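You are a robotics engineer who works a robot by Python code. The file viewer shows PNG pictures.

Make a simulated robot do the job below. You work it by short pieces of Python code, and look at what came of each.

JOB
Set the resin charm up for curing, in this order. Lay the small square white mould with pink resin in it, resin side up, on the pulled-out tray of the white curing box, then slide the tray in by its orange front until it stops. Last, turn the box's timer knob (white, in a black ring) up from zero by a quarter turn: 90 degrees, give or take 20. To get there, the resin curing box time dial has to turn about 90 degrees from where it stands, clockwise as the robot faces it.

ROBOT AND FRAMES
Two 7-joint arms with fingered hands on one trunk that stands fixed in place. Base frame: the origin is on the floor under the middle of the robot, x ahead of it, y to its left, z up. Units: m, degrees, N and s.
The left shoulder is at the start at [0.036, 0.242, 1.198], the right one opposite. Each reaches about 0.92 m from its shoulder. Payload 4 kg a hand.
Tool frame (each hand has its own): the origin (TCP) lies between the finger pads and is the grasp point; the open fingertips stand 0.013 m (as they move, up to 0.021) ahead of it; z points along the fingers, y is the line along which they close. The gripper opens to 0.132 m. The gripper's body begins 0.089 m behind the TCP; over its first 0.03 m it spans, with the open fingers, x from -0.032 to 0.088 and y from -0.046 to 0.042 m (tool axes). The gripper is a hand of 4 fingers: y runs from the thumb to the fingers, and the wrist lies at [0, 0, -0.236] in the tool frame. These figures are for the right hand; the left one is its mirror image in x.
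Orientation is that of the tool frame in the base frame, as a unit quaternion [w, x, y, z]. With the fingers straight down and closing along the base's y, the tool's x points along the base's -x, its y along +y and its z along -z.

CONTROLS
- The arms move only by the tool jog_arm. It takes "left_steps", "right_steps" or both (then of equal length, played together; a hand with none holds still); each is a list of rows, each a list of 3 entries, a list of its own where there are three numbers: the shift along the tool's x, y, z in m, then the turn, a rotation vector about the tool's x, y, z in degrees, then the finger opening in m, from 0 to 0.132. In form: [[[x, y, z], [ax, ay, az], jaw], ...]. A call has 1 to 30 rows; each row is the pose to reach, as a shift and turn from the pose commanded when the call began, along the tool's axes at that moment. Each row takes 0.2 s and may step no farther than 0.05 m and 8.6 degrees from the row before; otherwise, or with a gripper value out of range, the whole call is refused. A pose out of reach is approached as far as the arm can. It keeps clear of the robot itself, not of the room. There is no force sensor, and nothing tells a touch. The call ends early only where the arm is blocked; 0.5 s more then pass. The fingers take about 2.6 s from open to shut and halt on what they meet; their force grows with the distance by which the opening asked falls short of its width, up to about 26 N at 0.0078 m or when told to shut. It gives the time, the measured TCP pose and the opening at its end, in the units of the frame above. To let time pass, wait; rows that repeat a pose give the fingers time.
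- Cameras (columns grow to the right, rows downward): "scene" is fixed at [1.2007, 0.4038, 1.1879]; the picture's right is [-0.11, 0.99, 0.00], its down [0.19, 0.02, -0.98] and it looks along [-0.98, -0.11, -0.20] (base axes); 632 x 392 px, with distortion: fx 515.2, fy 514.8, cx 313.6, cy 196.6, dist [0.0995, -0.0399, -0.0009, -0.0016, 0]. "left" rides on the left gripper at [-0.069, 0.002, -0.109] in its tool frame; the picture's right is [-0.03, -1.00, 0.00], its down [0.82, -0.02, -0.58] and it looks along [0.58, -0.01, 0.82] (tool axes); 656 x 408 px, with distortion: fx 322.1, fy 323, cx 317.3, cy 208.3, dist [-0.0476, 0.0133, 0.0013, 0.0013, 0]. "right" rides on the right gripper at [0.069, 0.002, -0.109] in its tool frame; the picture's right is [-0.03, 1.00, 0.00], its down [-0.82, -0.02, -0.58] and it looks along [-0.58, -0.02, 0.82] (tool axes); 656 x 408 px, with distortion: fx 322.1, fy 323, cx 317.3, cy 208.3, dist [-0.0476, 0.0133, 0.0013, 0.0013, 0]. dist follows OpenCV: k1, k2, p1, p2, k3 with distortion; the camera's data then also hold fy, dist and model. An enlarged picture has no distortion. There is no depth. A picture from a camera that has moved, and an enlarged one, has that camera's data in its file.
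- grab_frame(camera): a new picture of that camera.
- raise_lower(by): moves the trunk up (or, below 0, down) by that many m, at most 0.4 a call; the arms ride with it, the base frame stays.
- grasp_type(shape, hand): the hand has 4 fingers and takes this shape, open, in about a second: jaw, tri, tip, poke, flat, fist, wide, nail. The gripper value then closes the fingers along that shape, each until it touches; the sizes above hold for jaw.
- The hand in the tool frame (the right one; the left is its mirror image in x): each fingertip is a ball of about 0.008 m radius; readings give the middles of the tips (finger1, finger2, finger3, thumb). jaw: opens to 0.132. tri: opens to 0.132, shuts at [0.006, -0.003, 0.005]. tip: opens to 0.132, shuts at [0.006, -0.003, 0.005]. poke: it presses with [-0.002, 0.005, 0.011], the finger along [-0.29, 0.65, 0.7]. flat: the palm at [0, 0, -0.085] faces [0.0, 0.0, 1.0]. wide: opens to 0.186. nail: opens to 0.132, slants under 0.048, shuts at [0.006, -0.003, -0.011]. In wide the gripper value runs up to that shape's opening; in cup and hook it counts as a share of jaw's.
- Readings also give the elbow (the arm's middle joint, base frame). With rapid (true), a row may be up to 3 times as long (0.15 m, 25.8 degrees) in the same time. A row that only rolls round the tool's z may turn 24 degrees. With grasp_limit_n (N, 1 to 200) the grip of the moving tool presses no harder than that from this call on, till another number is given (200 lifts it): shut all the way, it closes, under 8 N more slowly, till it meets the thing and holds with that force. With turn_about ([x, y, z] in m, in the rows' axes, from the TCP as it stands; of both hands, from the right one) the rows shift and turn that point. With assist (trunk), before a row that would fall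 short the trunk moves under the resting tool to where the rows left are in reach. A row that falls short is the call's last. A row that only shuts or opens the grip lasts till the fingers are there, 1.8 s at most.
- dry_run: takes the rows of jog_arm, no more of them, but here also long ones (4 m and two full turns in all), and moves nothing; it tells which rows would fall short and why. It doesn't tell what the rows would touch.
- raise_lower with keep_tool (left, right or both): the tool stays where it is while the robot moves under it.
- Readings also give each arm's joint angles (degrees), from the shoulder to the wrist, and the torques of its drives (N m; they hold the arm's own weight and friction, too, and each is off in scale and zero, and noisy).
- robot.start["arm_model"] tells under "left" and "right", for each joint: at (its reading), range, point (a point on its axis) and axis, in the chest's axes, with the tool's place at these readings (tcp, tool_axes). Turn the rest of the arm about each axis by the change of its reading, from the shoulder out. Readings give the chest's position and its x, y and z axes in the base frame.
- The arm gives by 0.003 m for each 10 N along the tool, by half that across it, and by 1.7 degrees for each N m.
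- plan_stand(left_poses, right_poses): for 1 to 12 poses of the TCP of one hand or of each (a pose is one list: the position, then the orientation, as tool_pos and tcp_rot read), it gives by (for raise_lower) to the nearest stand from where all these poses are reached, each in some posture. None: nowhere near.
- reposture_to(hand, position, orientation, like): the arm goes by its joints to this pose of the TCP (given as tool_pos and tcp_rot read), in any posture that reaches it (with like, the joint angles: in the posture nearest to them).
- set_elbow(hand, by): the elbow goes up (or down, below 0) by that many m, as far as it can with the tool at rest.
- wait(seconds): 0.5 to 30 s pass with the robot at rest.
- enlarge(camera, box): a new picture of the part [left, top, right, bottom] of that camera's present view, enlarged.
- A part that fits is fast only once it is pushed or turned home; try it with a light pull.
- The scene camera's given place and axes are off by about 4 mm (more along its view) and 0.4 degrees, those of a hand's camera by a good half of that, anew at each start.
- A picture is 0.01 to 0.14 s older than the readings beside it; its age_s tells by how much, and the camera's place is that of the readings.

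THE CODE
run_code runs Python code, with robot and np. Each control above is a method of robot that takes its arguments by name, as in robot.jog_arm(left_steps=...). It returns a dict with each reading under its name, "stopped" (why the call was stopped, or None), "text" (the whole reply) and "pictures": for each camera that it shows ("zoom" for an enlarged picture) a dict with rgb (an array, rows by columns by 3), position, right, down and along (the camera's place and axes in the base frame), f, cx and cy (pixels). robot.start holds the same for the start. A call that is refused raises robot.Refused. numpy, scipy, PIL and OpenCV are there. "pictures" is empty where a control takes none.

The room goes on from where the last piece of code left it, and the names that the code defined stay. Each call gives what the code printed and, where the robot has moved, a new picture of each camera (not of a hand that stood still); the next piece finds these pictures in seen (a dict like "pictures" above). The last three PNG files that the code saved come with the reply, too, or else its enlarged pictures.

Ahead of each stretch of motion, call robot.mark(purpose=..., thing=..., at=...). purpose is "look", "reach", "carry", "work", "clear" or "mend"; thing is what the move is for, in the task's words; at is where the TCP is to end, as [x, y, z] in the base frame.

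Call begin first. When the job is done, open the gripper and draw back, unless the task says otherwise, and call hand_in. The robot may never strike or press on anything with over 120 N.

Request:
begin()

```text
The code runs in /workdir/runs/start0.
clock: 0.0
left_tool_pos: [0.4414, 0.4718, 1.2327]
left_tcp_rot: [0.0, 0.0, 1.0, 0.001]
left_gripper_width: 0.132
left_shape: jaw
left_fingertips: [[-0.0179, 0.0735, 0.0044], [0.0179, 0.073, 0.0049], [0.0186, -0.0745, 0.0052], [-0.018, -0.0736, 0.0049]]
left_joint angles: [142.3, 65.2, -110.8, 86.2, -71.4, 115.2, -68.5]
left_joint torques: [10.53, -10.88, 5.88, -2.57, -0.01, -0.04, 0.22]
left_elbow: [0.1604, 0.5489, 1.3245]
right_tool_pos: [0.5094, 0.0124, 1.1775]
right_tcp_rot: [0.0, -0.001, 1.0, 0.0]
right_gripper_width: 0.1319
right_shape: jaw
right_fingertips: [[0.018, 0.0745, 0.0045], [-0.0182, 0.0742, 0.0054], [-0.0181, -0.0746, 0.0051], [0.0179, -0.0738, 0.0048]]
right_joint angles: [114.6, 9.2, -84.6, 74.3, -71.8, 103.7, 158.4]
right_joint torques: [17.36, 2.03, 6.48, -0.87, -0.09, -0.05, 0.01]
right_elbow: [0.3641, -0.2677, 1.3271]
trunk travel left (down, up): [-0.425, 0.33]
chest position: [0.0169, -0.0001, 1.198]
chest axes: [[0.9981, -0.0005, -0.0609], [0.0005, 1.0, -0.0001], [0.0609, 0.0, 0.9981]]
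at 0 s; pictures: scene, right, left
```

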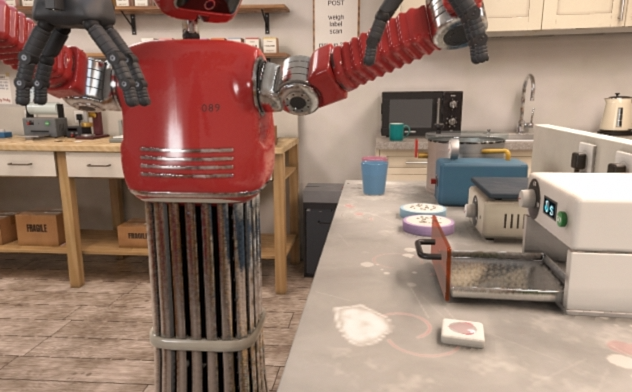

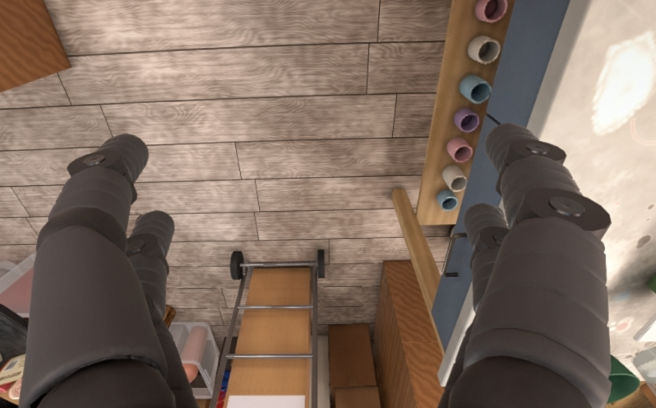

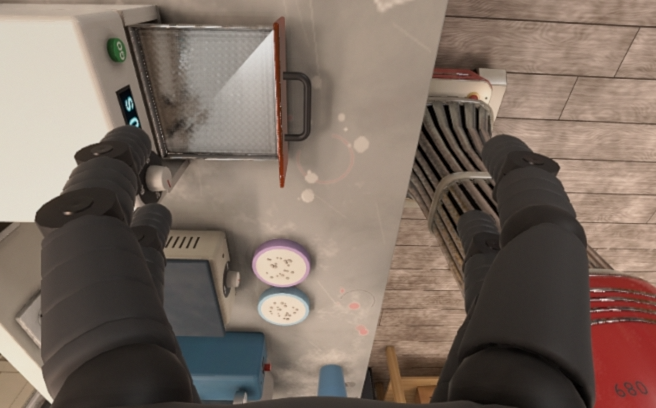

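```python
import numpy as np, json
from PIL import Image
S=robot.start
print(S.keys())
for k,p in S['pictures'].items():
    print(k,{kk:(vv if kk!='rgb' else vv.shape) for kk,vv in p.items()})
print(json.dumps(S['arm_model'],default=str))
z1=robot.enlarge(camera='scene',box=[400,150,632,370])
z2=robot.enlarge(camera='scene',box=[420,300,510,360])
z3=robot.enlarge(camera='scene',box=[500,165,600,245])
```

```text
dict_keys(['stopped', 'text', 'clock', 'left_tool_pos', 'left_tcp_rot', 'left_gripper_width', 'left_shape', 'left_fingertips', 'left_joint angles', 'left_joint torques', 'left_elbow', 'right_tool_pos', 'right_tcp_rot', 'right_gripper_width', 'right_shape', 'right_fingertips', 'right_joint angles', 'right_joint torques', 'right_elbow', 'trunk travel left (down, up)', 'chest position', 'chest axes', 'pictures', 'arm_model'])
scene {'position': array([1.2007, 0.4038, 1.1879]), 'right': array([-0.1073,  0.9942,  0.    ]), 'down': array([ 0.1941,  0.0209, -0.9808]), 'along': array([-0.9751, -0.1052, -0.1952]), 'f': 515.2, 'cx': 313.6, 'cy': 196.6, 'fy': 514.8, 'dist': array([ 0.0995, -0.0399, -0.0009, -0.0016,  0.    ]), 'model': 'radial', 'age_s': 0.075, 'rgb': (392, 632, 3)}
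right {'position': array([0.4399, 0.0147, 1.2856]), 'right': array([ 2.520e-02,  9.997e-01, -2.000e-04]), 'down': array([ 0.8177, -0.0205,  0.5754]), 'along': array([ 0.5752, -0.0147, -0.8179]), 'f': 322.1, 'cx': 317.3, 'cy': 208.3, 'fy': 323.0, 'dist': array([-0.0476,  0.0133,  0.0013,  0.0013,  0.    ]), 'model': 'radial', 'age_s': 0.086, 'rgb': (408, 656, 3)}
left {'position': array([0.5111, 0.4733, 1.3404]), 'right': array([ 2.530e-02, -9.997e-01, -2.000e-04]), 'down': array([-0.8156, -0.0206,  0.5783]), 'along': array([-0.5781, -0.0145, -0.8158]), 'f': 322.1, 'cx': 317.3, 'cy': 208.3, 'fy': 323.0, 'dist': array([-0.0476,  0.0133,  0.0013,  0.0013,  0.    ]), 'model': 'radial', 'age_s': 0.082, 'rgb': (408, 656, 3)}
{"left": {"at": [142.33, 65.19, -110.8, 86.18, -71.42, 115.21, -68.54], "range": [[-66.0, 170.0], [-23.0, 147.0], [-147.0, 147.0], [2.0, 144.0], [-164.0, 164.0], [-115.0, 115.0], [-172.0, 172.0]], "point": [[0.0189, 0.1703, 0.0015], [0.0189, 0.2423, 0.0015], [0.046, 0.3386, 0.0367], [0.1341, 0.5512, 0.133], [0.2254, 0.5454, 0.1921], [0.4062, 0.4719, 0.2978], [0.4096, 0.4719, 0.2429]], "axis": [[0.0, -1.0, -0.0001], [-0.792, 0.0, 0.6105], [-0.2561, -0.9077, -0.3323], [0.5436, 0.149, -0.826], [-0.8146, 0.3309, -0.4764], [0.365, 0.9307, 0.0223], [-0.0609, -0.0001, 0.9981]], "slides": [false, false, false, false, false, false, false], "tcp": [0.4206, 0.4719, 0.0619], "tool_axes": [[-0.9981, -0.0001, -0.0609], [-0.0001, 1.0, 0.0001], [0.0609, 0.0001, -0.9981]]}, "right": {"at": [114.63, 9.2, -84.57, 74.33, -71.77, 103.69, 158.36], "range": [[-66.0, 170.0], [-23.0, 147.0], [-147.0, 147.0], [2.0, 144.0], [-164.0, 164.0], [-115.0, 115.0], [-172.0, 172.0]], "point": [[0.0189, -0.1705, 0.0014], [0.0189, -0.2425, 0.0014], [0.114, -0.2594, 0.0452], [0.3393, -0.2687, 0.1519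], [0.4009, -0.1873, 0.1898], [0.4772, 0.0131, 0.2471], [0.4805, 0.0131, 0.1922]], "axis": [[0.0, -1.0, -0.0001], [0.4175, 0.0001, -0.9087], [0.897, -0.16, 0.4121], [-0.4294, -0.0934, 0.8983], [0.3435, 0.903, 0.2581], [-0.9276, 0.3691, -0.0567], [0.061, 0.0, -0.9981]], "slides": [false, false, false, false, false, false, false], "tcp": [0.4916, 0.0131, 0.0112], "tool_axes": [[-0.9981, 0.0003, -0.061], [0.0003, 1.0, 0.0001], [0.061, 0.0, -0.9981]]}}
at 0 s; pictures: 002_zoom.png, 003_zoom.png, 004_zoom.png
```

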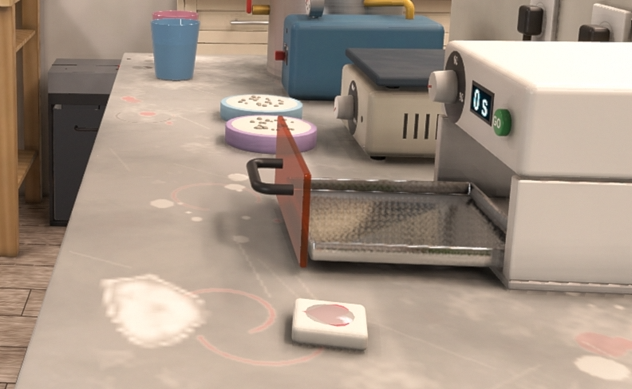

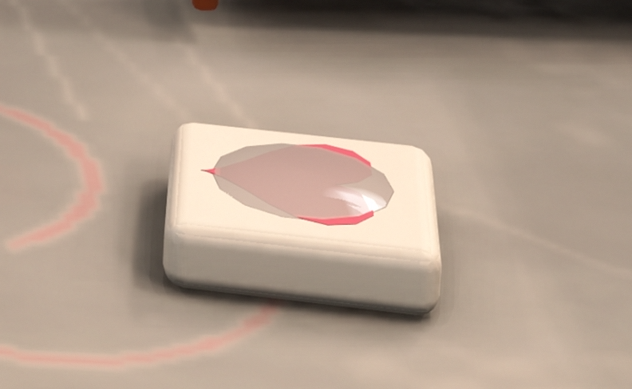

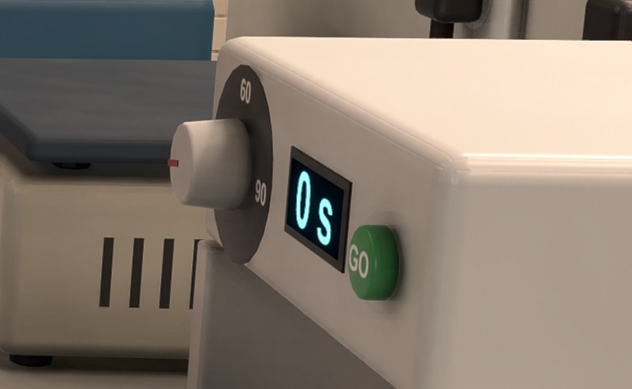

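```python
import cv2
from scipy.spatial.transform import Rotation as Rot
def ray(p,u,v):
    f=p['f']; fy=p.get('fy',f)
    if p.get('dist') is not None and np.any(p.get('dist')):
        K=np.array([[f,0,p['cx']],[0,fy,p['cy']],[0,0,1]])
        xy=cv2.undistortPoints(np.array([[[u,v]]],float),K,np.array(p['dist'],float))[0,0]
    else: xy=[(u-p['cx'])/f,(v-p['cy'])/fy]
    d=xy[0]*np.array(p['right'])+xy[1]*np.array(p['down'])+np.array(p['along'])
    return np.array(p['position'],float),d/np.linalg.norm(d)
def proj(p,X):
    X=np.atleast_2d(X)-np.array(p['position'])
    c=np.stack([X@np.array(p['right']),X@np.array(p['down']),X@np.array(p['along'])],1)
    f=p['f']; fy=p.get('fy',f)
    K=np.array([[f,0,p['cx']],[0,fy,p['cy']],[0,0,1]])
    d=np.array(p['dist'],float) if p.get('dist') is not None else np.zeros(5)
    return cv2.projectPoints(c,np.zeros(3),np.zeros(3),K,d)[0][:,0]
def tri(*obs):
    A=np.zeros((3,3));b=np.zeros(3);rs=[]
    for p,u,v in obs:
        o,d=ray(p,u,v);M=np.eye(3)-np.outer(d,d);A+=M;b+=M@o;rs.append((o,M))
    X=np.linalg.solve(A,b)
    return X,[float(np.linalg.norm(M@(X-o))) for o,M in rs]
def onz(p,u,v,z):
    o,d=ray(p,u,v);return o+d*(z-o[2])/d[2]
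def onplane(p,u,v,P,n):
    o,d=ray(p,u,v);return o+d*((np.array(P)-o)@n)/(d@n)
np.set_printoptions(precision=4,suppress=True)
Z1=z1['pictures']['zoom'];Z2=z2['pictures']['zoom'];Z3=z3['pictures']['zoom']
print({k:v for k,v in Z1.items() if k!='rgb'})
l1=robot.enlarge(camera='left',box=[90,0,340,200])['pictures']['zoom']
l2=robot.enlarge(camera='left',box=[100,120,230,220])['pictures']['zoom']
s4=robot.enlarge(camera='scene',box=[405,200,575,320])['pictures']['zoom']
print({k:v for k,v in l1.items() if k!='rgb'}, l1['rgb'].shape)
```

```text
{'position': array([1.2007, 0.4038, 1.1879]), 'right': array([-0.1073,  0.9942,  0.    ]), 'down': array([ 0.1941,  0.0209, -0.9808]), 'along': array([-0.9751, -0.1052, -0.1952]), 'f': 920.2, 'cx': 66.6, 'cy': 82.8, 'age_s': 0.075}
{'position': array([0.5111, 0.4733, 1.3404]), 'right': array([ 0.0253, -0.9997, -0.0002]), 'down': array([-0.8156, -0.0206,  0.5783]), 'along': array([-0.5781, -0.0145, -0.8158]), 'f': 637.3, 'cx': 539.3, 'cy': 427.9, 'age_s': 0.082} (412, 656, 3)
at 0 s; pictures: 005_zoom.png, 006_zoom.png, 007_zoom.png
```

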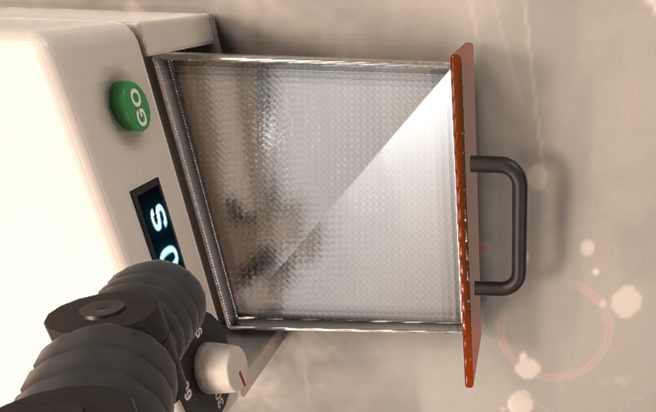

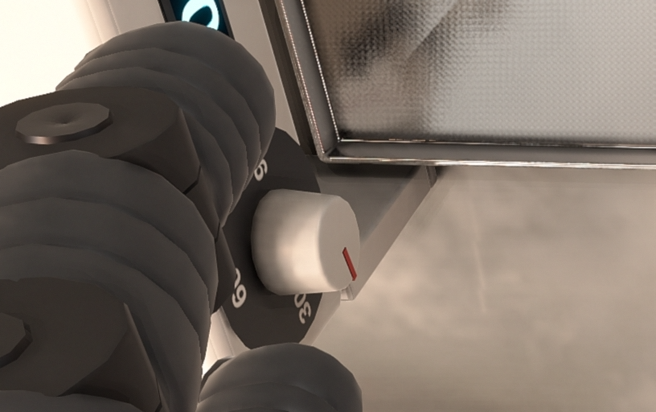

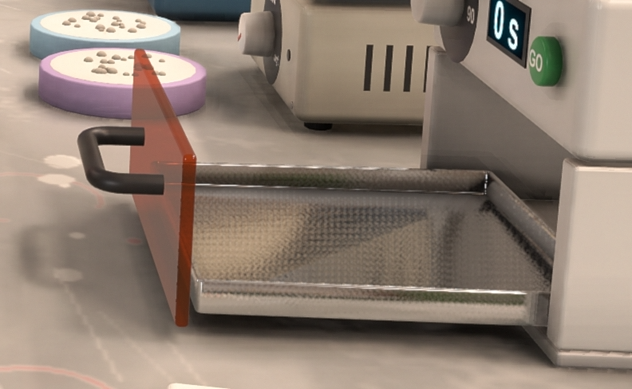

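```python
P={}
for n,o in dict(
 front_top_near=[(s4,189,156),(l1,455,55)],
 front_top_far=[(s4,140,50),(l1,469,386)],
 front_bot_near=[(s4,182,325),(l1,469,43)],
 go=[(Z3,358,262),(l1,141,106)],
 mark=[(Z3,173,163),(l2,350,264)],
 handle_near=[(s4,100,178),(l1,516,168)],
 handle_far=[(s4,88,137),(l1,514,283)],
 handle_near_root=[(s4,163,184),(l1,472,163)],
 tray_back_far_rim=[(s4,487,172),(l2,326,160)],
 tray_back_far_floor=[(s4,486,194),(l2,338,141)],
 disp_top_near=[(Z3,351,182),(l1,131,191)],
 disp_bot_near=[(Z3,344,273),(l1,158,178)],
 n60=[(Z3,246,92),(l2,239,296)],
 spot=[(s4,63,162),(l1,627,300)],
 ).items():
    X,e=tri(*o);P[n]=X;print(n,X,np.round(e,4))
```

```text
front_top_near [0.4782 0.5168 0.9728] [0.0022 0.0022]
front_top_far [0.2857 0.5176 0.975 ] [0.0028 0.0028]
front_bot_near [0.4776 0.5173 0.8944] [0.0026 0.0026]
go [0.4579 0.6624 1.0126] [0.0048 0.0048]
mark [0.31   0.6508 1.0121] [0.0044 0.0044]
handle_near [0.4181 0.4862 0.9429] [0.0014 0.0014]
handle_far [0.3457 0.4871 0.9421] [0.0013 0.0013]
handle_near_root [0.4201 0.5139 0.9414] [0.003 0.003]
tray_back_far_rim [0.2933 0.7013 0.9126] [0.0046 0.0046]
tray_back_far_floor [0.2953 0.701  0.9009] [0.0046 0.0046]
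disp_top_near [0.4235 0.6704 1.029 ] [0.0049 0.0049]
disp_bot_near [0.4225 0.6713 1.001 ] [0.0047 0.0047]
n60 [0.3143 0.6714 1.0376] [0.005 0.005]
spot [0.341  0.4432 0.9357] [0.0341 0.0341]
at 0 s; pictures: none, as the robot has not moved
```

```python
sc=S['pictures']['scene'];lf=S['pictures']['left'];rt=S['pictures']['right']
for uv in [(361,144),(307,195),(311,177),(343,124),(341,117),(354,305),(362,331)]:
    X=onz(lf,*uv,0.885);print(uv,X,proj(Z1,X))
def tool(r,h):
    q=r[h+'_tcp_rot'];return np.array(r[h+'_tool_pos']),Rot.from_quat([q[1],q[2],q[3],q[0]])
for h in ['left','right']:
    p,R=tool(S,h);T=p+R.apply(np.array(S[h+'_fingertips']));print(h,T,proj(sc,T))
a=robot.enlarge(camera='scene',box=[0,40,170,130])['pictures']['zoom']
b=robot.enlarge(camera='scene',box=[350,10,510,90])['pictures']['zoom']
c=robot.enlarge(camera='scene',box=[330,200,450,290])['pictures']['zoom']
for h,z in [('right',a),('left',b)]:
    p,R=tool(S,h);T=p+R.apply(np.array(S[h+'_fingertips']));print(h,proj(z,T))
```

```text
(361, 144) [0.3098 0.4017 0.885 ] [[159.3588 205.8527]]
(307, 195) [0.2153 0.4832 0.885 ] [[234.622 180.572]]
(311, 177) [0.2502 0.477  0.885 ] [[230.9903 190.1516]]
(343, 124) [0.3406 0.4314 0.885 ] [[189.674  217.1944]]
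(341, 117) [0.351 0.435 0.885] [[193.7393 220.9897]]
(354, 305) [-0.0706  0.3776  0.885 ] [[144.6572 117.9979]]
(362, 331) [-0.1672  0.3495  0.885 ] [[127.6378 102.8215]]
left [[0.4593 0.5453 1.2284]
 [0.4235 0.5448 1.2279]
 [0.4228 0.3973 1.2274]
 [0.4594 0.3982 1.2277]] [[477.9332  61.6734]
 [472.3682  63.6019]
 [366.7231  65.5864]
 [367.1949  63.9504]]
right [[ 0.4913  0.0869  1.173 ]
 [ 0.5275  0.0866  1.1721]
 [ 0.5276 -0.0622  1.1724]
 [ 0.4916 -0.0614  1.1727]] [[141.9251 103.4857]
 [129.8806 104.602 ]
 [ 20.0826 102.649 ]
 [ 37.8841 102.1281]]
right [[522.6763 262.4476]
 [477.4051 267.2285]
 [ 73.5309 265.3636]
 [138.0356 262.4286]]
left [[505.9389 241.358 ]
 [484.3169 248.6227]
 [ 67.1363 252.8047]
 [ 68.9871 246.3685]]
at 0 s; pictures: 008_zoom.png, 009_zoom.png, 010_zoom.png
```

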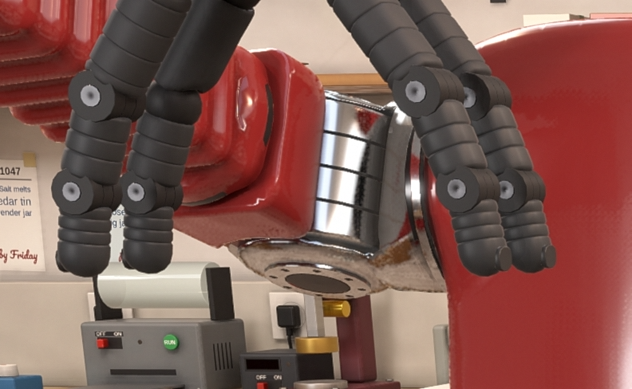

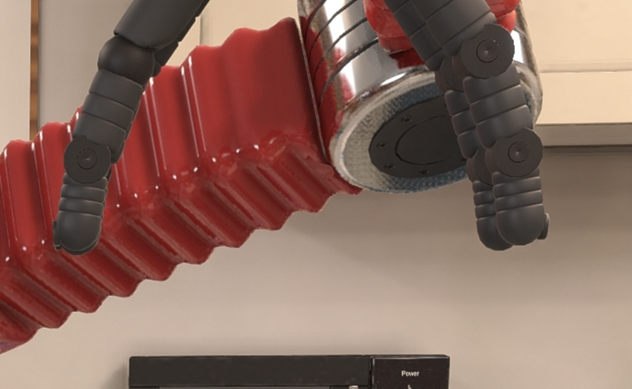

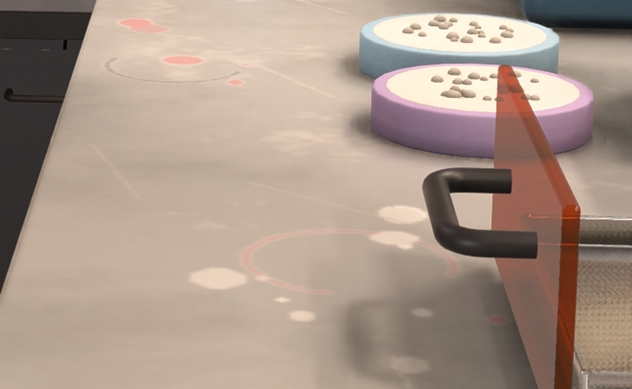

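```python
l3=robot.enlarge(camera='left',box=[270,95,420,215])['pictures']['zoom']
l4=robot.enlarge(camera='left',box=[240,230,400,345])['pictures']['zoom']
l5=robot.enlarge(camera='left',box=[330,0,480,100])['pictures']['zoom']
```

```text
at 0 s; pictures: 011_zoom.png, 012_zoom.png, 013_zoom.png
```

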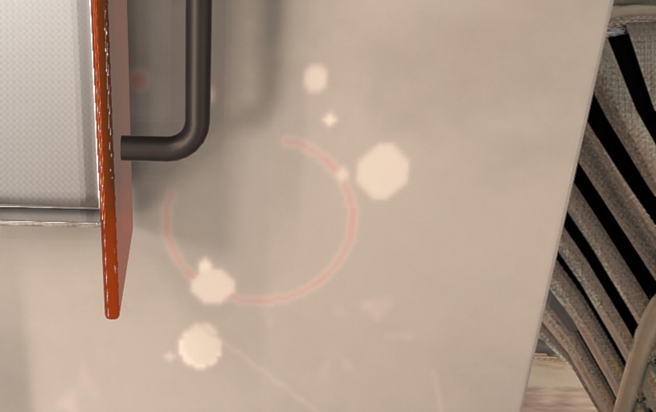

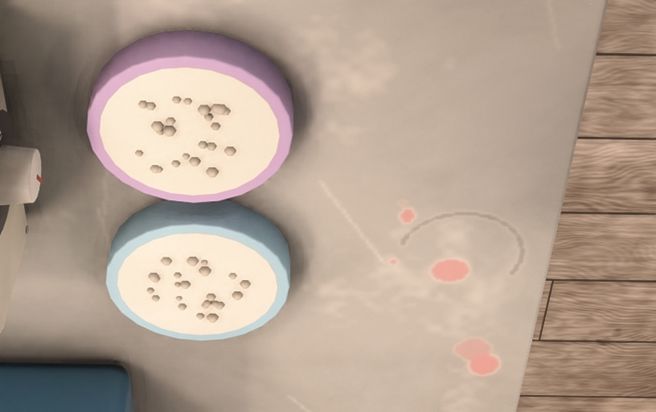

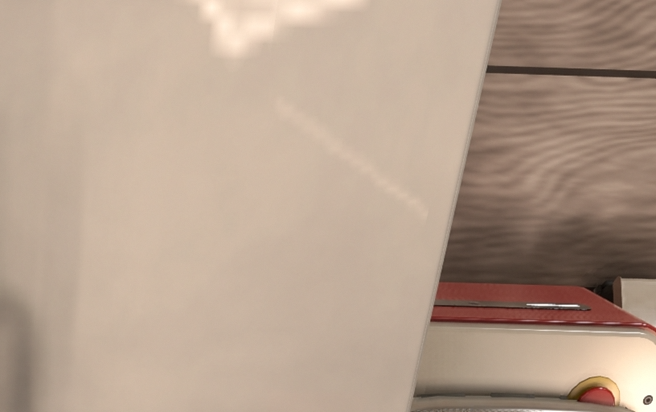

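```python
from scipy.optimize import least_squares
def adj(p,x):
    q=dict(p);R=Rot.from_rotvec(np.radians(x[3:6]))
    q['position']=np.array(p['position'])+x[:3]*1e-3
    for k in('right','down','along'):q[k]=R.apply(p[k])
    return q
bench=[[(c,217,278),(l3,383,171)],[(c,402,214),(l3,200,345)],[(c,394,238),(l3,212,286)],[(c,282,299.5),(l3,330,119)],[(c,302,316),(l3,315,77)],[(c,182,60),(l4,451,270)],[(c,236,83),(l4,407,215)],[(c,262,279),(l3,343,175)],[(c,497,320),(l3,140,79)]]
free=dict(front_top_near=[(s4,189,156),(l1,455,55)],
 front_top_far=[(c,505,66),(l3,112,317)],
 front_bot_near=[(s4,182,325),(l1,469,43)],
 go=[(Z3,358,262),(l1,141,106)],
 mark=[(Z3,173,163),(l2,350,264)],
 tray_back_far_rim=[(s4,487,172),(l2,326,160)],
 disp_top_near=[(Z3,351,182),(l1,131,191)],
 disp_bot_near=[(Z3,344,273),(l1,158,178)],
 n60=[(Z3,246,92),(l2,239,296)])
pr,Rr=tool(S,'right');Tr=pr+Rr.apply(np.array(S['right_fingertips']))
pl,Rl=tool(S,'left');Tl=pl+Rl.apply(np.array(S['left_fingertips']))
known=[(a,Tr[1],482,254),(a,Tr[2],82,253),(a,Tr[3],147,252),(a,Tr[0],528,251),(b,Tl[0],520,224),(b,Tl[3],78,230)]
def isS(p): return abs(p['position'][0]-1.2007)<1e-3
def rerr(p,X,u,v):
    o,d=ray(p,u,v);e=(X-o)-d*((X-o)@d);return e
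def res(x):
    xs,xl,zb=x[:6],x[6:12],x[12]
    r=list(xs/np.array([5,3,3,.3,.3,.3]))+list(xl/np.array([1.5,1.5,1.5,.15,.15,.15]))
    A=lambda p:adj(p,xs if isS(p) else xl)
    for o in bench+list(free.values()):
        oo=[(A(p),u,v) for p,u,v in o];X,e=tri(*oo)
        r+=list(rerr(oo[0][0],X,*oo[0][1:])/0.0005)
        if any(o is bb for bb in bench): r.append((X[2]-zb)/0.001)
    for p,X,u,v in known: r+=list(rerr(A(p),X,u,v)/0.002)
    return np.array(r)
sol=least_squares(res,np.r_[np.zeros(12),0.885]);print(sol.x,sol.cost)
xs,xl,zb=sol.x[:6],sol.x[6:12],sol.x[12]
A=lambda p:adj(p,xs if isS(p) else xl)
for n,o in free.items():
    X,e=tri(*[(A(p),u,v) for p,u,v in o]);P[n]=X;print(n,X,np.round(e,4))
for n,o in dict(handle_near=[(s4,100,178),(l1,516,168)],handle_far=[(s4,88,137),(l1,514,283)],floor=[(s4,486,194),(l2,338,141)]).items():
    X,e=tri(*[(A(p),u,v) for p,u,v in o]);P[n]=X;print(n,X,np.round(e,4))
# mould
for h in (0.012,0.014,0.016):
    print(h,[onz(A(Z2),u,v,zb+h) for u,v in [(180,121),(432,148),(441,262),(163,232)]])
print([onz(A(Z2),u,v,zb) for u,v in [(165,286),(438,316)]])
```

```text
[-2.9303 -0.4317 -3.0041 -0.2332 -0.263   0.2389  0.6973 -0.3094  3.075
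 -0.0409  0.0065 -0.0024  0.8797] 7.538640187511983
front_top_near [0.4777 0.5147 0.9668] [0.0004 0.0004]
front_top_far [0.2788 0.5156 0.9665] [0. 0.]
front_bot_near [0.4773 0.515  0.8884] [0. 0.]
go [0.4566 0.6615 1.0074] [0.0005 0.0005]
mark [0.3047 0.6507 1.005 ] [0.0001 0.0001]
tray_back_far_rim [0.2886 0.7009 0.9052] [0.0001 0.0001]
disp_top_near [0.4215 0.6698 1.0236] [0.0004 0.0004]
disp_bot_near [0.4205 0.6706 0.9953] [0.0003 0.0003]
n60 [0.3091 0.6715 1.031 ] [0.0003 0.0003]
handle_near [0.4162 0.4837 0.9359] [0.0008 0.0008]
handle_far [0.3416 0.4846 0.9342] [0.001 0.001]
floor [0.2908 0.7006 0.8934] [0. 0.]
0.012 [array([0.546 , 0.5004, 0.8917]), array([0.5537, 0.5486, 0.8917]), array([0.6032, 0.5403, 0.8917]), array([0.5962, 0.4908, 0.8917])]
0.014 [array([0.5505, 0.4997, 0.8937]), array([0.5581, 0.5476, 0.8937]), array([0.6073, 0.5394, 0.8937]), array([0.6003, 0.4902, 0.8937])]
0.016 [array([0.5549, 0.4991, 0.8957]), array([0.5625, 0.5466, 0.8957]), array([0.6113, 0.5385, 0.8957]), array([0.6044, 0.4896, 0.8957])]
[array([0.5942, 0.4919, 0.8797]), array([0.6009, 0.541 , 0.8797])]
at 0 s; pictures: none, as the robot has not moved
```

```python
from scipy.spatial.transform import Slerp
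from scipy.interpolate import CubicSpline, PchipInterpolator
cmd={'p':pl.copy(),'R':Rl,'j':0.132}
Rdown=Rot.from_matrix(np.array([[-1,0,0],[0,1,0],[0,0,-1]]).T)
def Rz(a):return Rot.from_euler('z',a,degrees=True)
def Rx(a):return Rot.from_euler('x',a,degrees=True)
def Ry(a):return Rot.from_euler('y',a,degrees=True)
def quat(R):
    q=R.as_quat();return [q[3],q[0],q[1],q[2]]
def to_rows(poses,base=None):
    base=base or cmd;Ri=base['R'].inv()
    return [[[float(v) for v in Ri.apply(p-base['p'])],[float(v) for v in (Ri*R).as_rotvec(degrees=True)],float(j)] for p,R,j in poses]
def ease(t):return t*t*(3-2*t)
def line(p1,R1,j1,n,base=None,e=ease):
    base=base or cmd;sl=Slerp([0,1],Rot.concatenate([base['R'],R1]));out=[]
    for i in range(1,n+1):
        s=e(i/n);out.append((base['p']+(np.array(p1)-base['p'])*s,sl(s),base['j']+(j1-base['j'])*s))
    return out
def steps(poses,base=None):
    base=base or cmd;pp,RR=base['p'],base['R'];d=[];an=[]
    for p,R,j in poses:
        d.append(np.linalg.norm(p-pp));an.append(np.degrees((RR.inv()*R).magnitude()));pp,RR=p,R
    return round(max(d),4),round(max(an),2)
def go(poses,**kw):
    r=robot.jog_arm(left_steps=to_rows(poses),**kw)
    cmd.update(p=np.array(poses[-1][0]),R=poses[-1][1],j=poses[-1][2])
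    p,R=tool(r,'left')
    print('stopped',r['stopped'],'pos',p,'err',p-cmd['p'],'rot err',(R*cmd['R'].inv()).as_rotvec(degrees=True),'w',r['left_gripper_width'])
    print('tips',r['left_fingertips'],'q',r['left_joint angles'],'tau',r['left_joint torques'],'elbow',r['left_elbow'],'chest',r['chest position'])
    return r
Rg=Rz(-10)*Rdown
pre=np.array([0.574,0.520,0.965])
ps=line(pre,Rg,0.08,11);print(steps(ps))
d=robot.dry_run(left_steps=to_rows(ps));print(d['text']);print(d.keys())
def Rk(roll,pitch=0):  # z along +y (pitched down), roll 0 = camera up, + = clockwise
    R0=Rot.from_matrix(np.array([[0,0,-1],[-1,0,0],[0,1,0]]).T)
    return Rx(-pitch)*Ry(roll)*R0
poses=[[0.574,0.52,0.9]+quat(Rg),[0.378,0.595,0.912]+quat(Rdown),[0.378,0.49,0.935]+quat(Rk(0,30)),[0.378,0.66,0.935]+quat(Rk(0,30)),[0.31,0.655,1.005]+quat(Rk(-45)),[0.31,0.655,1.005]+quat(Rk(45)),[0.31,0.655,1.005]+quat(Rk(90))]
print(robot.plan_stand(left_poses=[[float(v) for v in p] for p in poses])['text'])
```

```text
(np.float64(0.0412), np.float64(1.36))
every row is in reach
left fingertips at the last pose, as now bent (base frame): [[0.603, 0.589, 0.961], [0.568, 0.596, 0.961], [0.542, 0.45, 0.961], [0.578, 0.444, 0.961]]
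dict_keys(['stopped', 'text', 'every row is in reach', 'left fingertips at the last pose, as now bent (base frame)', 'pictures'])
by: -0.1
at 0 s; pictures: scene
```

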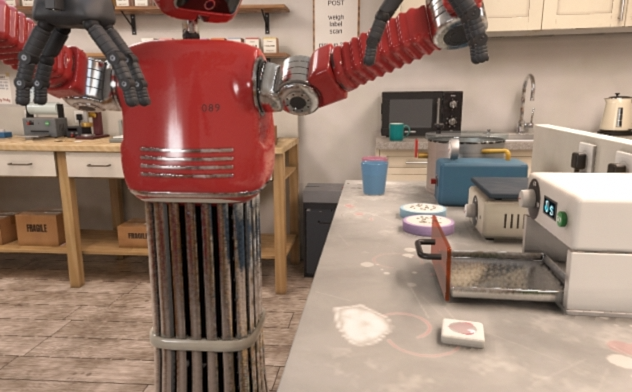

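```python
for p in poses: print(np.round(p,2),robot.plan_stand(left_poses=[[float(v) for v in p]])['text'])
M=S['arm_model']['left'];AT=np.array(M['at']);PT=np.array(M['point']);AX=np.array(M['axis']);AX/=np.linalg.norm(AX,axis=1)[:,None];RG=np.array(M['range'])
CP=np.array(S['chest position']);CR=Rot.from_matrix(np.array(S['chest axes']).T)
def fk(q,cp=None,cr=None):
    cp=CP if cp is None else cp;cr=cr or CR
    Rm=np.eye(3);t=np.zeros(3);pts=[]
    for i in range(7):
        pts.append(Rm@PT[i]+t)
        Ri=Rot.from_rotvec(AX[i]*np.radians(q[i]-AT[i])).as_matrix()
        t=t+Rm@(PT[i]-Ri@PT[i]);Rm=Rm@Ri
    p=Rm@np.array(M['tcp'])+t;R=Rot.from_matrix(Rm@np.array(M['tool_axes']).T)
    return cp+cr.apply(p),cr*R,cp+cr.apply(np.array(pts))
print(fk(AT)[0],fk(AT)[2])
def ik(p,R,q0,cp=None,w=0.002):
    def f(q):
        pp,RR,_=fk(q,cp);return np.r_[(pp-p)*100,(RR*R.inv()).as_rotvec()*20,(q-q0)*w]
    s=least_squares(f,np.clip(q0,RG[:,0]+.1,RG[:,1]-.1),bounds=(RG[:,0],RG[:,1]));return s.x,np.linalg.norm(s.fun[:6])
rng=np.random.default_rng(0)
for dz in (0,-0.1):
  for nm,p,R in [('push0',[0.378,0.49,0.935],Rk(0,30)),('push1',[0.378,0.66,0.935],Rk(0,30)),('k-45',[0.31,0.655,1.005],Rk(-45)),('k45',[0.31,0.655,1.005],Rk(45))]:
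    sols=[]
    for i in range(12):
        q,e=ik(np.array(p),R,rng.uniform(RG[:,0],RG[:,1]),CP+[0,0,dz],w=0.0002)
        if e<0.05: sols.append(q)
    print(dz,nm)
    for q in sols[:6]: print('   ',np.round(q),fk(q,CP+[0,0,dz])[2][3])
```

```text
[0.57 0.52 0.9  0.   0.09 1.   0.  ] by: -0.2
[0.38 0.6  0.91 0.   0.   1.   0.  ] by: 0.0
[ 0.38  0.49  0.94 -0.35  0.61 -0.61 -0.35] by: 0.0
[ 0.38  0.66  0.94 -0.35  0.61 -0.61 -0.35] by: 0.0
[ 0.31  0.66  1.   -0.65  0.65 -0.27 -0.27] by: 0.0
[ 0.31  0.66  1.   -0.27  0.27 -0.65 -0.65] by: 0.0
[ 0.31  0.66  1.   -0.    0.   -0.71 -0.71] by: 0.0
[0.4407 0.4716 1.2341] [[0.0359 0.1702 1.1983]
 [0.036  0.2422 1.1983]
 [0.0652 0.3385 1.2318]
 [0.1591 0.551  1.3226]
 [0.2539 0.5452 1.376 ]
 [0.4407 0.4716 1.4705]
 [0.4408 0.4716 1.4155]]
0 push0
    [ 11.  12.   1. 124. 124. 115. -35.] [0.1147 0.3147 0.8599]
    [ -56.  139.   21.  124. -112.   97.   79.] [0.2877 0.4651 1.3121]
    [ 108.   57. -135.  124.   56. -115. -111.] [0.2445 0.5278 1.2288]
    [ 108.   57. -135.  124.   56. -115. -111.] [0.2445 0.5278 1.2288]
    [  11.   12.    1.  124.  -56. -115.  145.] [0.1148 0.3148 0.86  ]
0 push1
    [ 104.  -13.  127.  113. -140.    9.  139.] [0.3839 0.1886 1.2437]
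    [120.   4. 145. 113.  68. -30. -85.] [0.3627 0.2823 1.3312]
    [ -44.  112.   10.  113.   44.  -92. -128.] [0.1589 0.5674 1.2698]
    [ 19.   6.  33. 113. 131.  86. -51.] [0.1574 0.2971 0.8693]
    [ 63. -23.  82. 113. -68. -37.  97.] [0.3284 0.1321 1.0299]
    [121.   6. 147. 113.  68. -33. -87.] [0.3572 0.2964 1.3392]
0 k-45
    [ 29. -23.  59. 123. -77. -29. 172.] [0.1938 0.1304 0.9007]
    [ 29. -23.  60. 123. 103.  29.  -8.] [0.1963 0.1286 0.9028]
    [ -49.  124.   -3.  123. -141.  115.  120.] [0.2119 0.5347 1.2956]
    [ -49.  124.   -3.  123. -141.  115.  120.] [0.2119 0.5347 1.2956]
    [ 29. -23.  59. 123. -77. -29. 172.] [0.1938 0.1304 0.9007]
    [ -49.  124.   -3.  123. -141.  115.  120.] [0.2119 0.5347 1.2956]
0 k45
    [  6.  -2.  35. 123. 109.  60. -86.] [0.079  0.2487 0.8461]
    [ -50.  132.   -7.  123. -135.  110.   36.] [0.2419 0.5075 1.3132]
    [-15.  55.   3. 123. 141. 115. -50.] [0.0034 0.5347 0.9999]
    [ 29. -23.  60. 123. 103.  29. -98.] [0.1964 0.1286 0.9028]
    [ -54.  147.  -14.  123. -125.   97.   47.] [0.2979 0.441  1.332 ]
-0.1 push0
    [ 132.   56. -145.  129. -113.  115.   64.] [0.2191 0.524  1.2123]
    [  25.    5.    5.  129.  -67. -115.  122.] [0.1938 0.2757 0.7822]
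    [ 32. -23.  23. 129. -81. -85. 114.] [0.2194 0.1152 0.8222]
    [ -35.  147.   11.  129. -101.   90.   71.] [0.2447 0.4295 1.3158]
    [ 32. -23.  23. 129.  99.  85. -66.] [0.2192 0.1152 0.8221]
    [  27.   -7.   12.  129.  -74. -103.  118.] [0.2033 0.2062 0.7874]
-0.1 push1
    [114. -17. 119. 118. -25.  -3.  14.] [0.3649 0.1668 1.2084]
    [ 61. -18.  64. 118. 110.  56. -87.] [0.3332 0.1574 0.9239]
    [ 76. -23.  80. 118. -74. -40.  87.] [0.3595 0.132  1.0027]
    [ 18.  37.  17. 118. 152. 115. -40.] [0.1327 0.4604 0.8356]
    [ 44.  -6.  46. 118. -62. -76. 103.] [0.2802 0.2251 0.8413]
    [ 23.  24.  23. 118. 140. 107. -53.] [0.1682 0.3977 0.8079]
-0.1 k-45
    [ -9.  54.  15. 131. 142. 115.  21.] [0.0227 0.5346 0.8975]
    [  9.  16.  28. 131. -60. -81. 172.] [0.0964 0.3507 0.7658]
    [  -9.   54.   15.  131.  -38. -115. -159.] [0.0228 0.5347 0.8976]
    [ -22.  126.  -15.  131. -141.  115.  107.] [0.149  0.5336 1.2665]
    [  -9.   54.   15.  131.  -38. -115. -159.] [0.0228 0.5347 0.8976]
    [ -22.  125.  -15.  131. -142.  115.  107.] [0.148  0.5346 1.2655]
-0.1 k45
    [ 15.   6.  33. 131. -63. -70.  76.] [0.1315 0.2933 0.7603]
    [ -26.  135.  -17.  131. -135.  108.   25.] [0.1801 0.5003 1.2948]
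    [ -31.  147.  -21.  131. -128.   98.   34.] [0.2254 0.4437 1.3208]
    [ -31.  147.  -21.  131. -128.   98.   34.] [0.2254 0.4437 1.3208]
    [ 45. -23.  61. 131. -62. -30.  50.] [0.2702 0.129  0.8569]
    [ 104.  -23.  119.  131.   62.  -30. -102.] [0.3689 0.1289 1.1467]
at 0 s; pictures: scene
```

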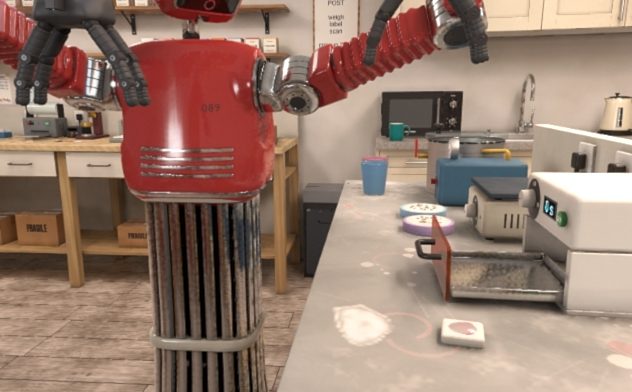

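```python
def ikel(p,R,sw,q0,cp):
    # elbow swivel sw: 0 = elbow highest, + = toward the outside (left of shoulder->wrist)
    sh=fk(AT,cp)[2][1];W=p-R.apply([0,0,0.236]);u=(W-sh)/np.linalg.norm(W-sh)
    up=np.array([0,0,1.])-u*u[2];up/=np.linalg.norm(up);out=np.cross(up,u)
    t=np.cos(np.radians(sw))*up+np.sin(np.radians(sw))*out
    def f(q):
        pp,RR,pts=fk(q,cp);e=pts[3]-sh;e=e-u*(e@u);e/=np.linalg.norm(e)
        return np.r_[(pp-p)*100,(RR*R.inv()).as_rotvec()*20,(e-t)*10]
    s=least_squares(f,q0);return s.x,s.cost
def scan(p,R,dz,q0,sws):
    cp=CP+[0,0,dz];q=q0.copy()
    for sw in sws:
        q,cst=ikel(np.array(p),R,sw,q,cp)
        ok=np.all((q>=RG[:,0])&(q<=RG[:,1]))
        print('   sw',sw,np.round(q),'elbow',np.round(fk(q,cp)[2][3],2),'OK' if ok and cst<1e-3 else '--')
    return q
for nm,p,R in [('grasp',[0.574,0.52,0.9],Rg),('place',[0.378,0.595,0.912],Rdown)]:
    print(nm);scan(p,R,0,AT,[20,40,60,80,100,120])
for dz in (0,0.15,0.25):
  for nm,p,R in [('push0',[0.378,0.49,0.935],Rk(45,40)),('knob',[0.31,0.655,1.005],Rk(45))]:
    print(dz,nm);scan(p,R,dz,np.array([90,60,-100,110,-60,100,-60.]),[40,60,80,100,120,140,160,180,200,220])
d=robot.dry_run(left_steps=to_rows([(pre,Rg,0.08),(np.array([0.574,0.52,0.898]),Rg,0.08),(np.array([0.574,0.52,1.0]),Rg,0.08),(np.array([0.378,0.595,1.0]),Rdown,0.08),(np.array([0.378,0.595,0.91]),Rdown,0.08)]));print(d['text'])
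```

```text
grasp
   sw 20 [ 122.   35. -175.   64.  -25.   53. -114.] elbow [0.31 0.44 1.31] --
   sw 40 [ 119.   45. -156.   64.  -48.   60. -103.] elbow [0.28 0.48 1.28] --
   sw 60 [ 110.   53. -132.   64.  -67.   69.  -96.] elbow [0.26 0.51 1.24] OK
   sw 80 [  93.   58. -102.   64.  -85.   80.  -94.] elbow [0.25 0.52 1.19] OK
   sw 100 [  75.   57.  -68.   64. -102.   91.  -94.] elbow [0.25 0.52 1.14] OK
   sw 120 [  61.   51.  -40.   64. -119.  101.  -98.] elbow [0.25 0.5  1.09] OK
place
   sw 20 [ 154.   46. -206.   98.  -34.   38. -110.] elbow [0.18 0.5  1.39] --
   sw 40 [ 163.   59. -200.   98.  -58.   49.  -94.] elbow [0.12 0.55 1.35] --
   sw 60 [ 174.   73. -196.   98.  -75.   63.  -87.] elbow [0.08 0.58 1.29] --
   sw 80 [ 211.   86. -218.   98.  -88.   79.  -84.] elbow [0.06 0.6  1.21] --
   sw 100 [ 170.  102. -164.   98. -101.   94.  -86.] elbow [0.05 0.59 1.13] --
   sw 120 [ 183.  116. -163.   98. -114.  109.  -90.] elbow [0.07 0.57 1.05] --
0 push0
   sw 40 [ 133.   42. -165.  126. -109.   85.   29.] elbow [0.26 0.47 1.34] --
   sw 60 [ 122.   58. -146.  126. -118.  102.   22.] elbow [0.23 0.53 1.27] OK
   sw 80 [  91.   69. -108.  126. -129.  117.   11.] elbow [0.19 0.56 1.18] --
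   sw 100 [  46.   66.  -56.  126. -146.  130.   -5.] elbow [0.16 0.56 1.09] --
   sw 120 [  24.   53.  -26.  126. -170.  137.  -29.] elbow [0.14 0.52 1.  ] --
   sw 140 [  16.   37.  -10.  126. -197.  135.  -55.] elbow [0.13 0.45 0.93] --
   sw 160 [  15.   20.    1.  126. -220.  126.  -76.] elbow [0.13 0.36 0.88] --
   sw 180 [  16.    3.   11.  126. -235.  113.  -91.] elbow [0.14 0.26 0.86] --
   sw 200 [  21.  -14.   22.  126. -245.   97. -100.] elbow [0.17 0.17 0.88] --
   sw 220 [  30.  -29.   35.  126. -253.   80. -107.] elbow [0.2  0.09 0.93] --
0 knob
   sw 40 [ 132.   62. -179.  123. -148.  119.   23.] elbow [0.18 0.55 1.28] --
   sw 60 [ 123.   79. -160.  123. -167.  126.    3.] elbow [0.12 0.59 1.21] --
   sw 80 [   1.   82.  -29.  123. -189.  127.  -19.] elbow [0.06 0.59 1.13] --
   sw 100 [ -15.   65.   -3.  123. -209.  121.  -40.] elbow [0.02 0.56 1.05] --
   sw 120 [ -14.   48.    7.  123. -225.  110.  -56.] elbow [-0.    0.51  0.97] --
   sw 140 [  -9.   32.   15.  123. -236.   96.  -68.] elbow [-0.    0.43  0.9 ] --
   sw 160 [  -3.   16.   23.  123. -244.   80.  -77.] elbow [0.02 0.35 0.86] --
   sw 180 [   5.    1.   33.  123. -250.   64.  -84.] elbow [0.07 0.26 0.85] --
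   sw 200 [  15.  -13.   45.  123. -254.   46.  -91.] elbow [0.13 0.19 0.86] --
   sw 220 [  29.  -23.   60.  123. -257.   29.  -98.] elbow [0.2  0.13 0.9 ] --
0.15 push0
   sw 40 [ 103.   42. -155.  111. -121.   83.   37.] elbow [0.31 0.47 1.37] --
   sw 60 [  89.   55. -132.  111. -131.   96.   27.] elbow [0.26 0.52 1.31] OK
   sw 80 [  61.   61.  -97.  111. -145.  108.   14.] elbow [0.2  0.54 1.24] OK
   sw 100 [  31.   58.  -58.  111. -161.  116.   -2.] elbow [0.15 0.53 1.17] --
   sw 120 [  13.   46.  -31.  111. -180.  118.  -21.] elbow [0.1  0.49 1.1 ] --
   sw 140 [   5.   32.  -14.  111. -200.  115.  -40.] elbow [0.07 0.42 1.04] --
   sw 160 [   2.   16.   -1.  111. -216.  107.  -56.] elbow [0.06 0.34 1.01] --
   sw 180 [   4.    0.   11.  111. -229.   96.  -69.] elbow [0.07 0.25 1.  ] --
   sw 200 [   9.  -15.   24.  111. -239.   82.  -78.] elbow [0.1  0.16 1.01] --
   sw 220 [  18.  -29.   39.  111. -248.   67.  -86.] elbow [0.14 0.09 1.04] --
0.15 knob
   sw 40 [  84.   61. -145.  103. -154.  117.   29.] elbow [0.21 0.54 1.29] --
   sw 60 [  53.   70. -104.  103. -175.  122.   11.] elbow [0.14 0.56 1.25] --
   sw 80 [  12.   67.  -52.  103. -196.  120.   -8.] elbow [0.08 0.56 1.19] --
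   sw 100 [  -7.   55.  -22.  103. -215.  113.  -24.] elbow [0.03 0.52 1.13] --
   sw 120 [ -12.   40.   -5.  103. -231.  102.  -36.] elbow [-0.01  0.47  1.08] --
   sw 140 [ -11.   25.    8.  103. -244.   89.  -45.] elbow [-0.02  0.4   1.03] --
   sw 160 [  -8.   11.   20.  103. -255.   73.  -51.] elbow [-0.    0.32  1.  ] --
   sw 180 [  -1.   -3.   33.  103. -265.   58.  -54.] elbow [0.03 0.24 0.99] --
   sw 200 [   9.  -14.   47.  103. -277.   41.  -53.] elbow [0.09 0.18 1.  ] --
   sw 220 [  22.  -23.   65.  103. -296.   26.  -45.] elbow [0.16 0.13 1.03] --
0.25 push0
   sw 40 [ 264.  142. -328.   96. -126.   79.   38.] elbow [0.32 0.45 1.38] --
   sw 60 [ 251.  131. -304.   96. -138.   91.   28.] elbow [0.26 0.49 1.33] --
   sw 80 [ 229.  127. -273.   96. -152.   99.   15.] elbow [0.2  0.51 1.28] --
   sw 100 [ 207.  130. -241.   96. -168.  105.    1.] elbow [0.15 0.5  1.23] --
   sw 120 [ 191.  139. -216.   96. -185.  106.  -15.] elbow [0.1  0.46 1.17] --
   sw 140 [ 184.  152. -198.   96. -201.  102.  -31.] elbow [0.07 0.4  1.13] --
   sw 160 [ 181.  166. -183.   96. -216.   95.  -44.] elbow [0.05 0.33 1.1 ] --
   sw 180 [ 182.  180. -169.   96. -229.   84.  -55.] elbow [0.06 0.25 1.09] --
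   sw 200 [ 186.  194. -154.   96. -240.   72.  -64.] elbow [0.08 0.17 1.1 ] --
   sw 220 [ 195.  206. -137.   96. -250.   58.  -72.] elbow [0.12 0.11 1.13] --
0.25 knob
   sw 40 [  60.   54. -128.   83. -157.  112.   30.] elbow [0.22 0.51 1.3 ] OK
   sw 60 [  38.   58.  -95.   83. -177.  115.   15.] elbow [0.15 0.53 1.27] --
   sw 80 [  15.   55.  -60.   83. -198.  113.    0.] elbow [0.1  0.52 1.23] --
   sw 100 [   1.   47.  -33.   83. -217.  107.  -13.] elbow [0.05 0.49 1.19] --
   sw 120 [  -6.   35.  -13.   83. -233.   97.  -22.] elbow [0.02 0.44 1.15] --
   sw 140 [  -7.   22.    3.   83. -248.   85.  -29.] elbow [0.01 0.38 1.12] --
   sw 160 [  -5.   10.   18.   83. -262.   72.  -33.] elbow [0.02 0.31 1.1 ] --
   sw 180 [   1.   -2.   33.   83. -277.   58.  -33.] elbow [0.04 0.25 1.09] --
   sw 200 [   9.  -11.   49.   83. -294.   45.  -28.] elbow [0.09 0.19 1.1 ] --
   sw 220 [  20.  -18.   68.   83. -319.   33.  -15.] elbow [0.15 0.16 1.12] --
every row is in reach
left fingertips at the last pose, as now bent (base frame): [[0.395, 0.669, 0.906], [0.359, 0.669, 0.906], [0.359, 0.521, 0.906], [0.395, 0.521, 0.906]]
at 0 s; pictures: scene
```

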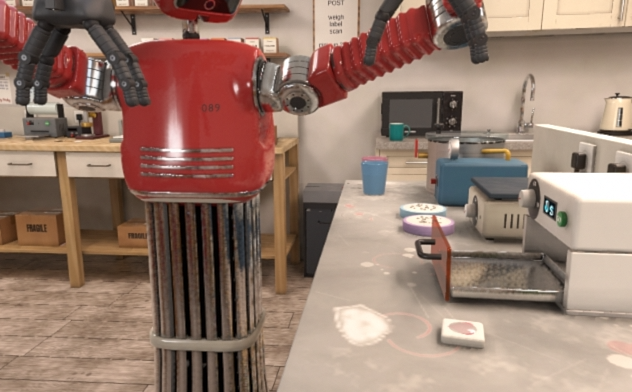

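```python
def best(p,R,dz,q0=np.array([60,54,-128,83,-157,112,30.]),sws=range(10,90,5)):
    cp=CP+[0,0,dz];out=[];q=q0.copy()
    for sw in sws:
        q,cst=ikel(np.array(p),R,sw,q0,cp)
        m=np.min(np.minimum(q-RG[:,0],RG[:,1]-q))
        if cst<1e-3: out.append((m,sw,q))
    if not out: return 'none'
    m,sw,q=max(out,key=lambda t:t[0]);return f"margin {m:.0f} sw {sw} {np.round(q)} elbow {np.round(fk(q,cp)[2][3],2)} ok sw {[o[1] for o in out if o[0]>0]}"
K=np.array([0.31,0.655,1.005])
for dz in (0.15,0.2,0.25,0.3,0.33):
    print('dz',dz)
    print('  level',best(K,Rk(0),dz))
    for al in (10,):
        R0=Rz(-al)*Rk(0)
        for t in (0,45,90): print('  cone',al,t,best(K,Ry(t)*R0,dz))
    print('  push0',best([0.378,0.49,0.935],Rk(0,40),dz));print('  push1',best([0.378,0.66,0.935],Rk(0,40),dz))
    print('  place',best([0.378,0.595,0.912],Rdown,dz,np.array([90,60,-100,70,-70,60,-90.])))
```

```text
dz 0.15
  level margin -2 sw 40 [  84.   61. -145.  103. -154.  117.   74.] elbow [0.21 0.54 1.29] ok sw []
  cone 10 0 margin -3 sw 35 [  85.   64. -150.  108. -165.  116.   74.] elbow [0.2  0.55 1.3 ] ok sw []
  cone 10 45 margin -2 sw 45 [  85.   70. -143.  111. -166.  113.   22.] elbow [0.17 0.57 1.3 ] ok sw []
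  cone 10 90 margin 3 sw 50 [  85.   70. -138.  109. -158.  112.  -24.] elbow [0.17 0.57 1.3 ] ok sw [45, 50, 55]
  push0 margin 15 sw 65 [  83.   57. -125.  111. -134.  100.   69.] elbow [0.24 0.53 1.29] ok sw [50, 55, 60, 65, 70, 75, 80, 85]
  push1 margin 20 sw 60 [  82.   74. -122.   98. -144.   82.   49.] elbow [0.16 0.57 1.31] ok sw [50, 55, 60, 65, 70, 75, 80, 85]
  place margin 54 sw 70 [ 55.  84. -81.  88. -94.  61. -85.] elbow [0.09 0.59 1.31] ok sw [60, 65, 70, 75]
dz 0.2
  level margin 2 sw 35 [  75.   56. -142.   94. -151.  113.   78.] elbow [0.23 0.52 1.31] ok sw [35]
  cone 10 0 margin 1 sw 30 [  75.   58. -146.   98. -162.  113.   79.] elbow [0.22 0.53 1.31] ok sw [30]
  cone 10 45 margin 1 sw 35 [  80.   61. -146.  102. -159.  108.   32.] elbow [0.21 0.54 1.33] ok sw [35, 40]
  cone 10 90 margin 6 sw 45 [  76.   64. -135.  101. -156.  109.  -19.] elbow [0.19 0.55 1.32] ok sw [40, 45, 50]
  push0 margin 19 sw 60 [  79.   52. -128.  104. -135.   94.   73.] elbow [0.26 0.51 1.32] ok sw [45, 50, 55, 60, 65, 70, 75, 80, 85]
  push1 margin 20 sw 55 [  75.   68. -121.   91. -144.   77.   54.] elbow [0.18 0.56 1.33] ok sw [45, 50, 55, 60, 65, 70, 75, 80, 85]
  place margin 58 sw 70 [ 40.  79. -69.  83. -96.  57. -86.] elbow [0.1  0.58 1.33] ok sw [50, 55, 60, 65, 70, 75, 80]
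dz 0.25
  level margin 6 sw 30 [  67.   49. -141.   83. -148.  108.   81.] elbow [0.24 0.5  1.32] ok sw [30, 35, 40, 45]
  cone 10 0 margin 3 sw 25 [  66.   52. -144.   88. -158.  109.   83.] elbow [0.23 0.51 1.32] ok sw [25, 30]
  cone 10 45 margin 4 sw 30 [  71.   55. -143.   93. -157.  104.   36.] elbow [0.23 0.52 1.34] ok sw [30, 35]
  cone 10 90 margin 10 sw 40 [  68.   58. -133.   92. -154.  104.  -15.] elbow [0.21 0.53 1.34] ok sw [35, 40, 45, 50]
  push0 margin 23 sw 60 [  71.   49. -124.   96. -138.   90.   73.] elbow [0.26 0.49 1.33] ok sw [45, 50, 55, 60, 65, 70, 75, 80, 85]
  push1 margin 20 sw 50 [  68.   62. -121.   83. -144.   72.   57.] elbow [0.2  0.54 1.35] ok sw [35, 40, 45, 50, 55, 60, 65, 70, 75, 80]
  place margin 64 sw 65 [ 45.  74. -81.  75. -94.  51. -88.] elbow [0.13 0.57 1.36] ok sw [40, 45, 50, 55, 60, 65, 70, 75, 80, 85]
dz 0.3
  level margin 11 sw 30 [  57.   44. -134.   70. -149.  104.   80.] elbow [0.24 0.47 1.32] ok sw [20, 25, 30, 35, 40, 45]
  cone 10 0 margin 5 sw 25 [  56.   47. -137.   76. -159.  105.   82.] elbow [0.22 0.49 1.32] ok sw [20, 25]
  cone 10 45 margin 6 sw 30 [  60.   51. -135.   82. -158.  101.   36.] elbow [0.22 0.5  1.35] ok sw [25, 30, 35]
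  cone 10 90 margin 13 sw 35 [  61.   51. -133.   81. -151.   99.  -12.] elbow [0.23 0.5  1.35] ok sw [25, 30, 35, 40, 45, 50]
  push0 margin 24 sw 60 [  63.   44. -121.   86. -140.   87.   72.] elbow [0.26 0.47 1.35] ok sw [40, 45, 50, 55, 60, 65, 70, 75, 80, 85]
  push1 margin 21 sw 45 [  62.   56. -122.   73. -143.   67.   60.] elbow [0.22 0.52 1.37] ok sw [30, 35, 40, 45, 50, 55, 60, 65, 70, 75]
  place margin 64 sw 70 [ 33.  66. -67.  66. -97.  51. -92.] elbow [0.13 0.55 1.36] ok sw [30, 35, 40, 45, 50, 55, 60, 65, 70, 75, 80, 85]
dz 0.33
  level margin 14 sw 30 [  51.   41. -131.   61. -150.  101.   79.] elbow [0.23 0.45 1.32] ok sw [20, 25, 30, 35, 40, 45]
  cone 10 0 margin 8 sw 20 [  52.   42. -139.   67. -155.  101.   84.] elbow [0.23 0.46 1.33] ok sw [15, 20, 25]
  cone 10 45 margin 9 sw 25 [  57.   46. -138.   74. -154.   97.   38.] elbow [0.23 0.48 1.35] ok sw [20, 25, 30, 35]
  cone 10 90 margin 12 sw 35 [  55.   48. -129.   73. -152.   97.  -13.] elbow [0.22 0.49 1.36] ok sw [25, 30, 35, 40, 45]
  push0 margin 23 sw 60 [  59.   42. -119.   80. -141.   84.   72.] elbow [0.26 0.46 1.35] ok sw [35, 40, 45, 50, 55, 60, 65, 70, 75, 80, 85]
  push1 margin 22 sw 40 [  60.   51. -125.   65. -141.   62.   62.] elbow [0.23 0.5  1.38] ok sw [25, 30, 35, 40, 45, 50, 55, 60, 65, 70, 75]
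  place margin 57 sw 80 [  24.   60.  -52.   59. -104.   54.  -97.] elbow [0.13 0.53 1.35] ok sw [25, 30, 35, 40, 45, 50, 55, 60, 65, 70, 75, 80, 85]
at 0 s; pictures: none, as the robot has not moved
```

```python
robot.mark(purpose='reach',thing='small square white mould with pink resin',at=[0.574,0.520,0.897])
pre=np.array([0.574,0.520,0.955])
r=go(line(pre,Rg,0.076,12))
```

```text
stopped None pos [0.5724 0.5173 0.9565] err [-0.0016 -0.0027  0.0015] rot err [-0.0942  0.2383  0.0158] w 0.0751
tips [[-0.0179, 0.044, 0.0051], [0.0182, 0.0453, 0.0052], [0.0176, -0.0454, 0.0047], [-0.0181, -0.0455, 0.0057]] q [109.3, 56.9, -117.8, 66.3, -76.1, 80.5, -93.7] tau [16.17, -2.85, 6.02, -2.13, -0.08, 0.12, 0.19] elbow [0.2483, 0.5244, 1.2432] chest [0.0187, -0.0005, 1.1969]
at 4 s; pictures: scene, left
```

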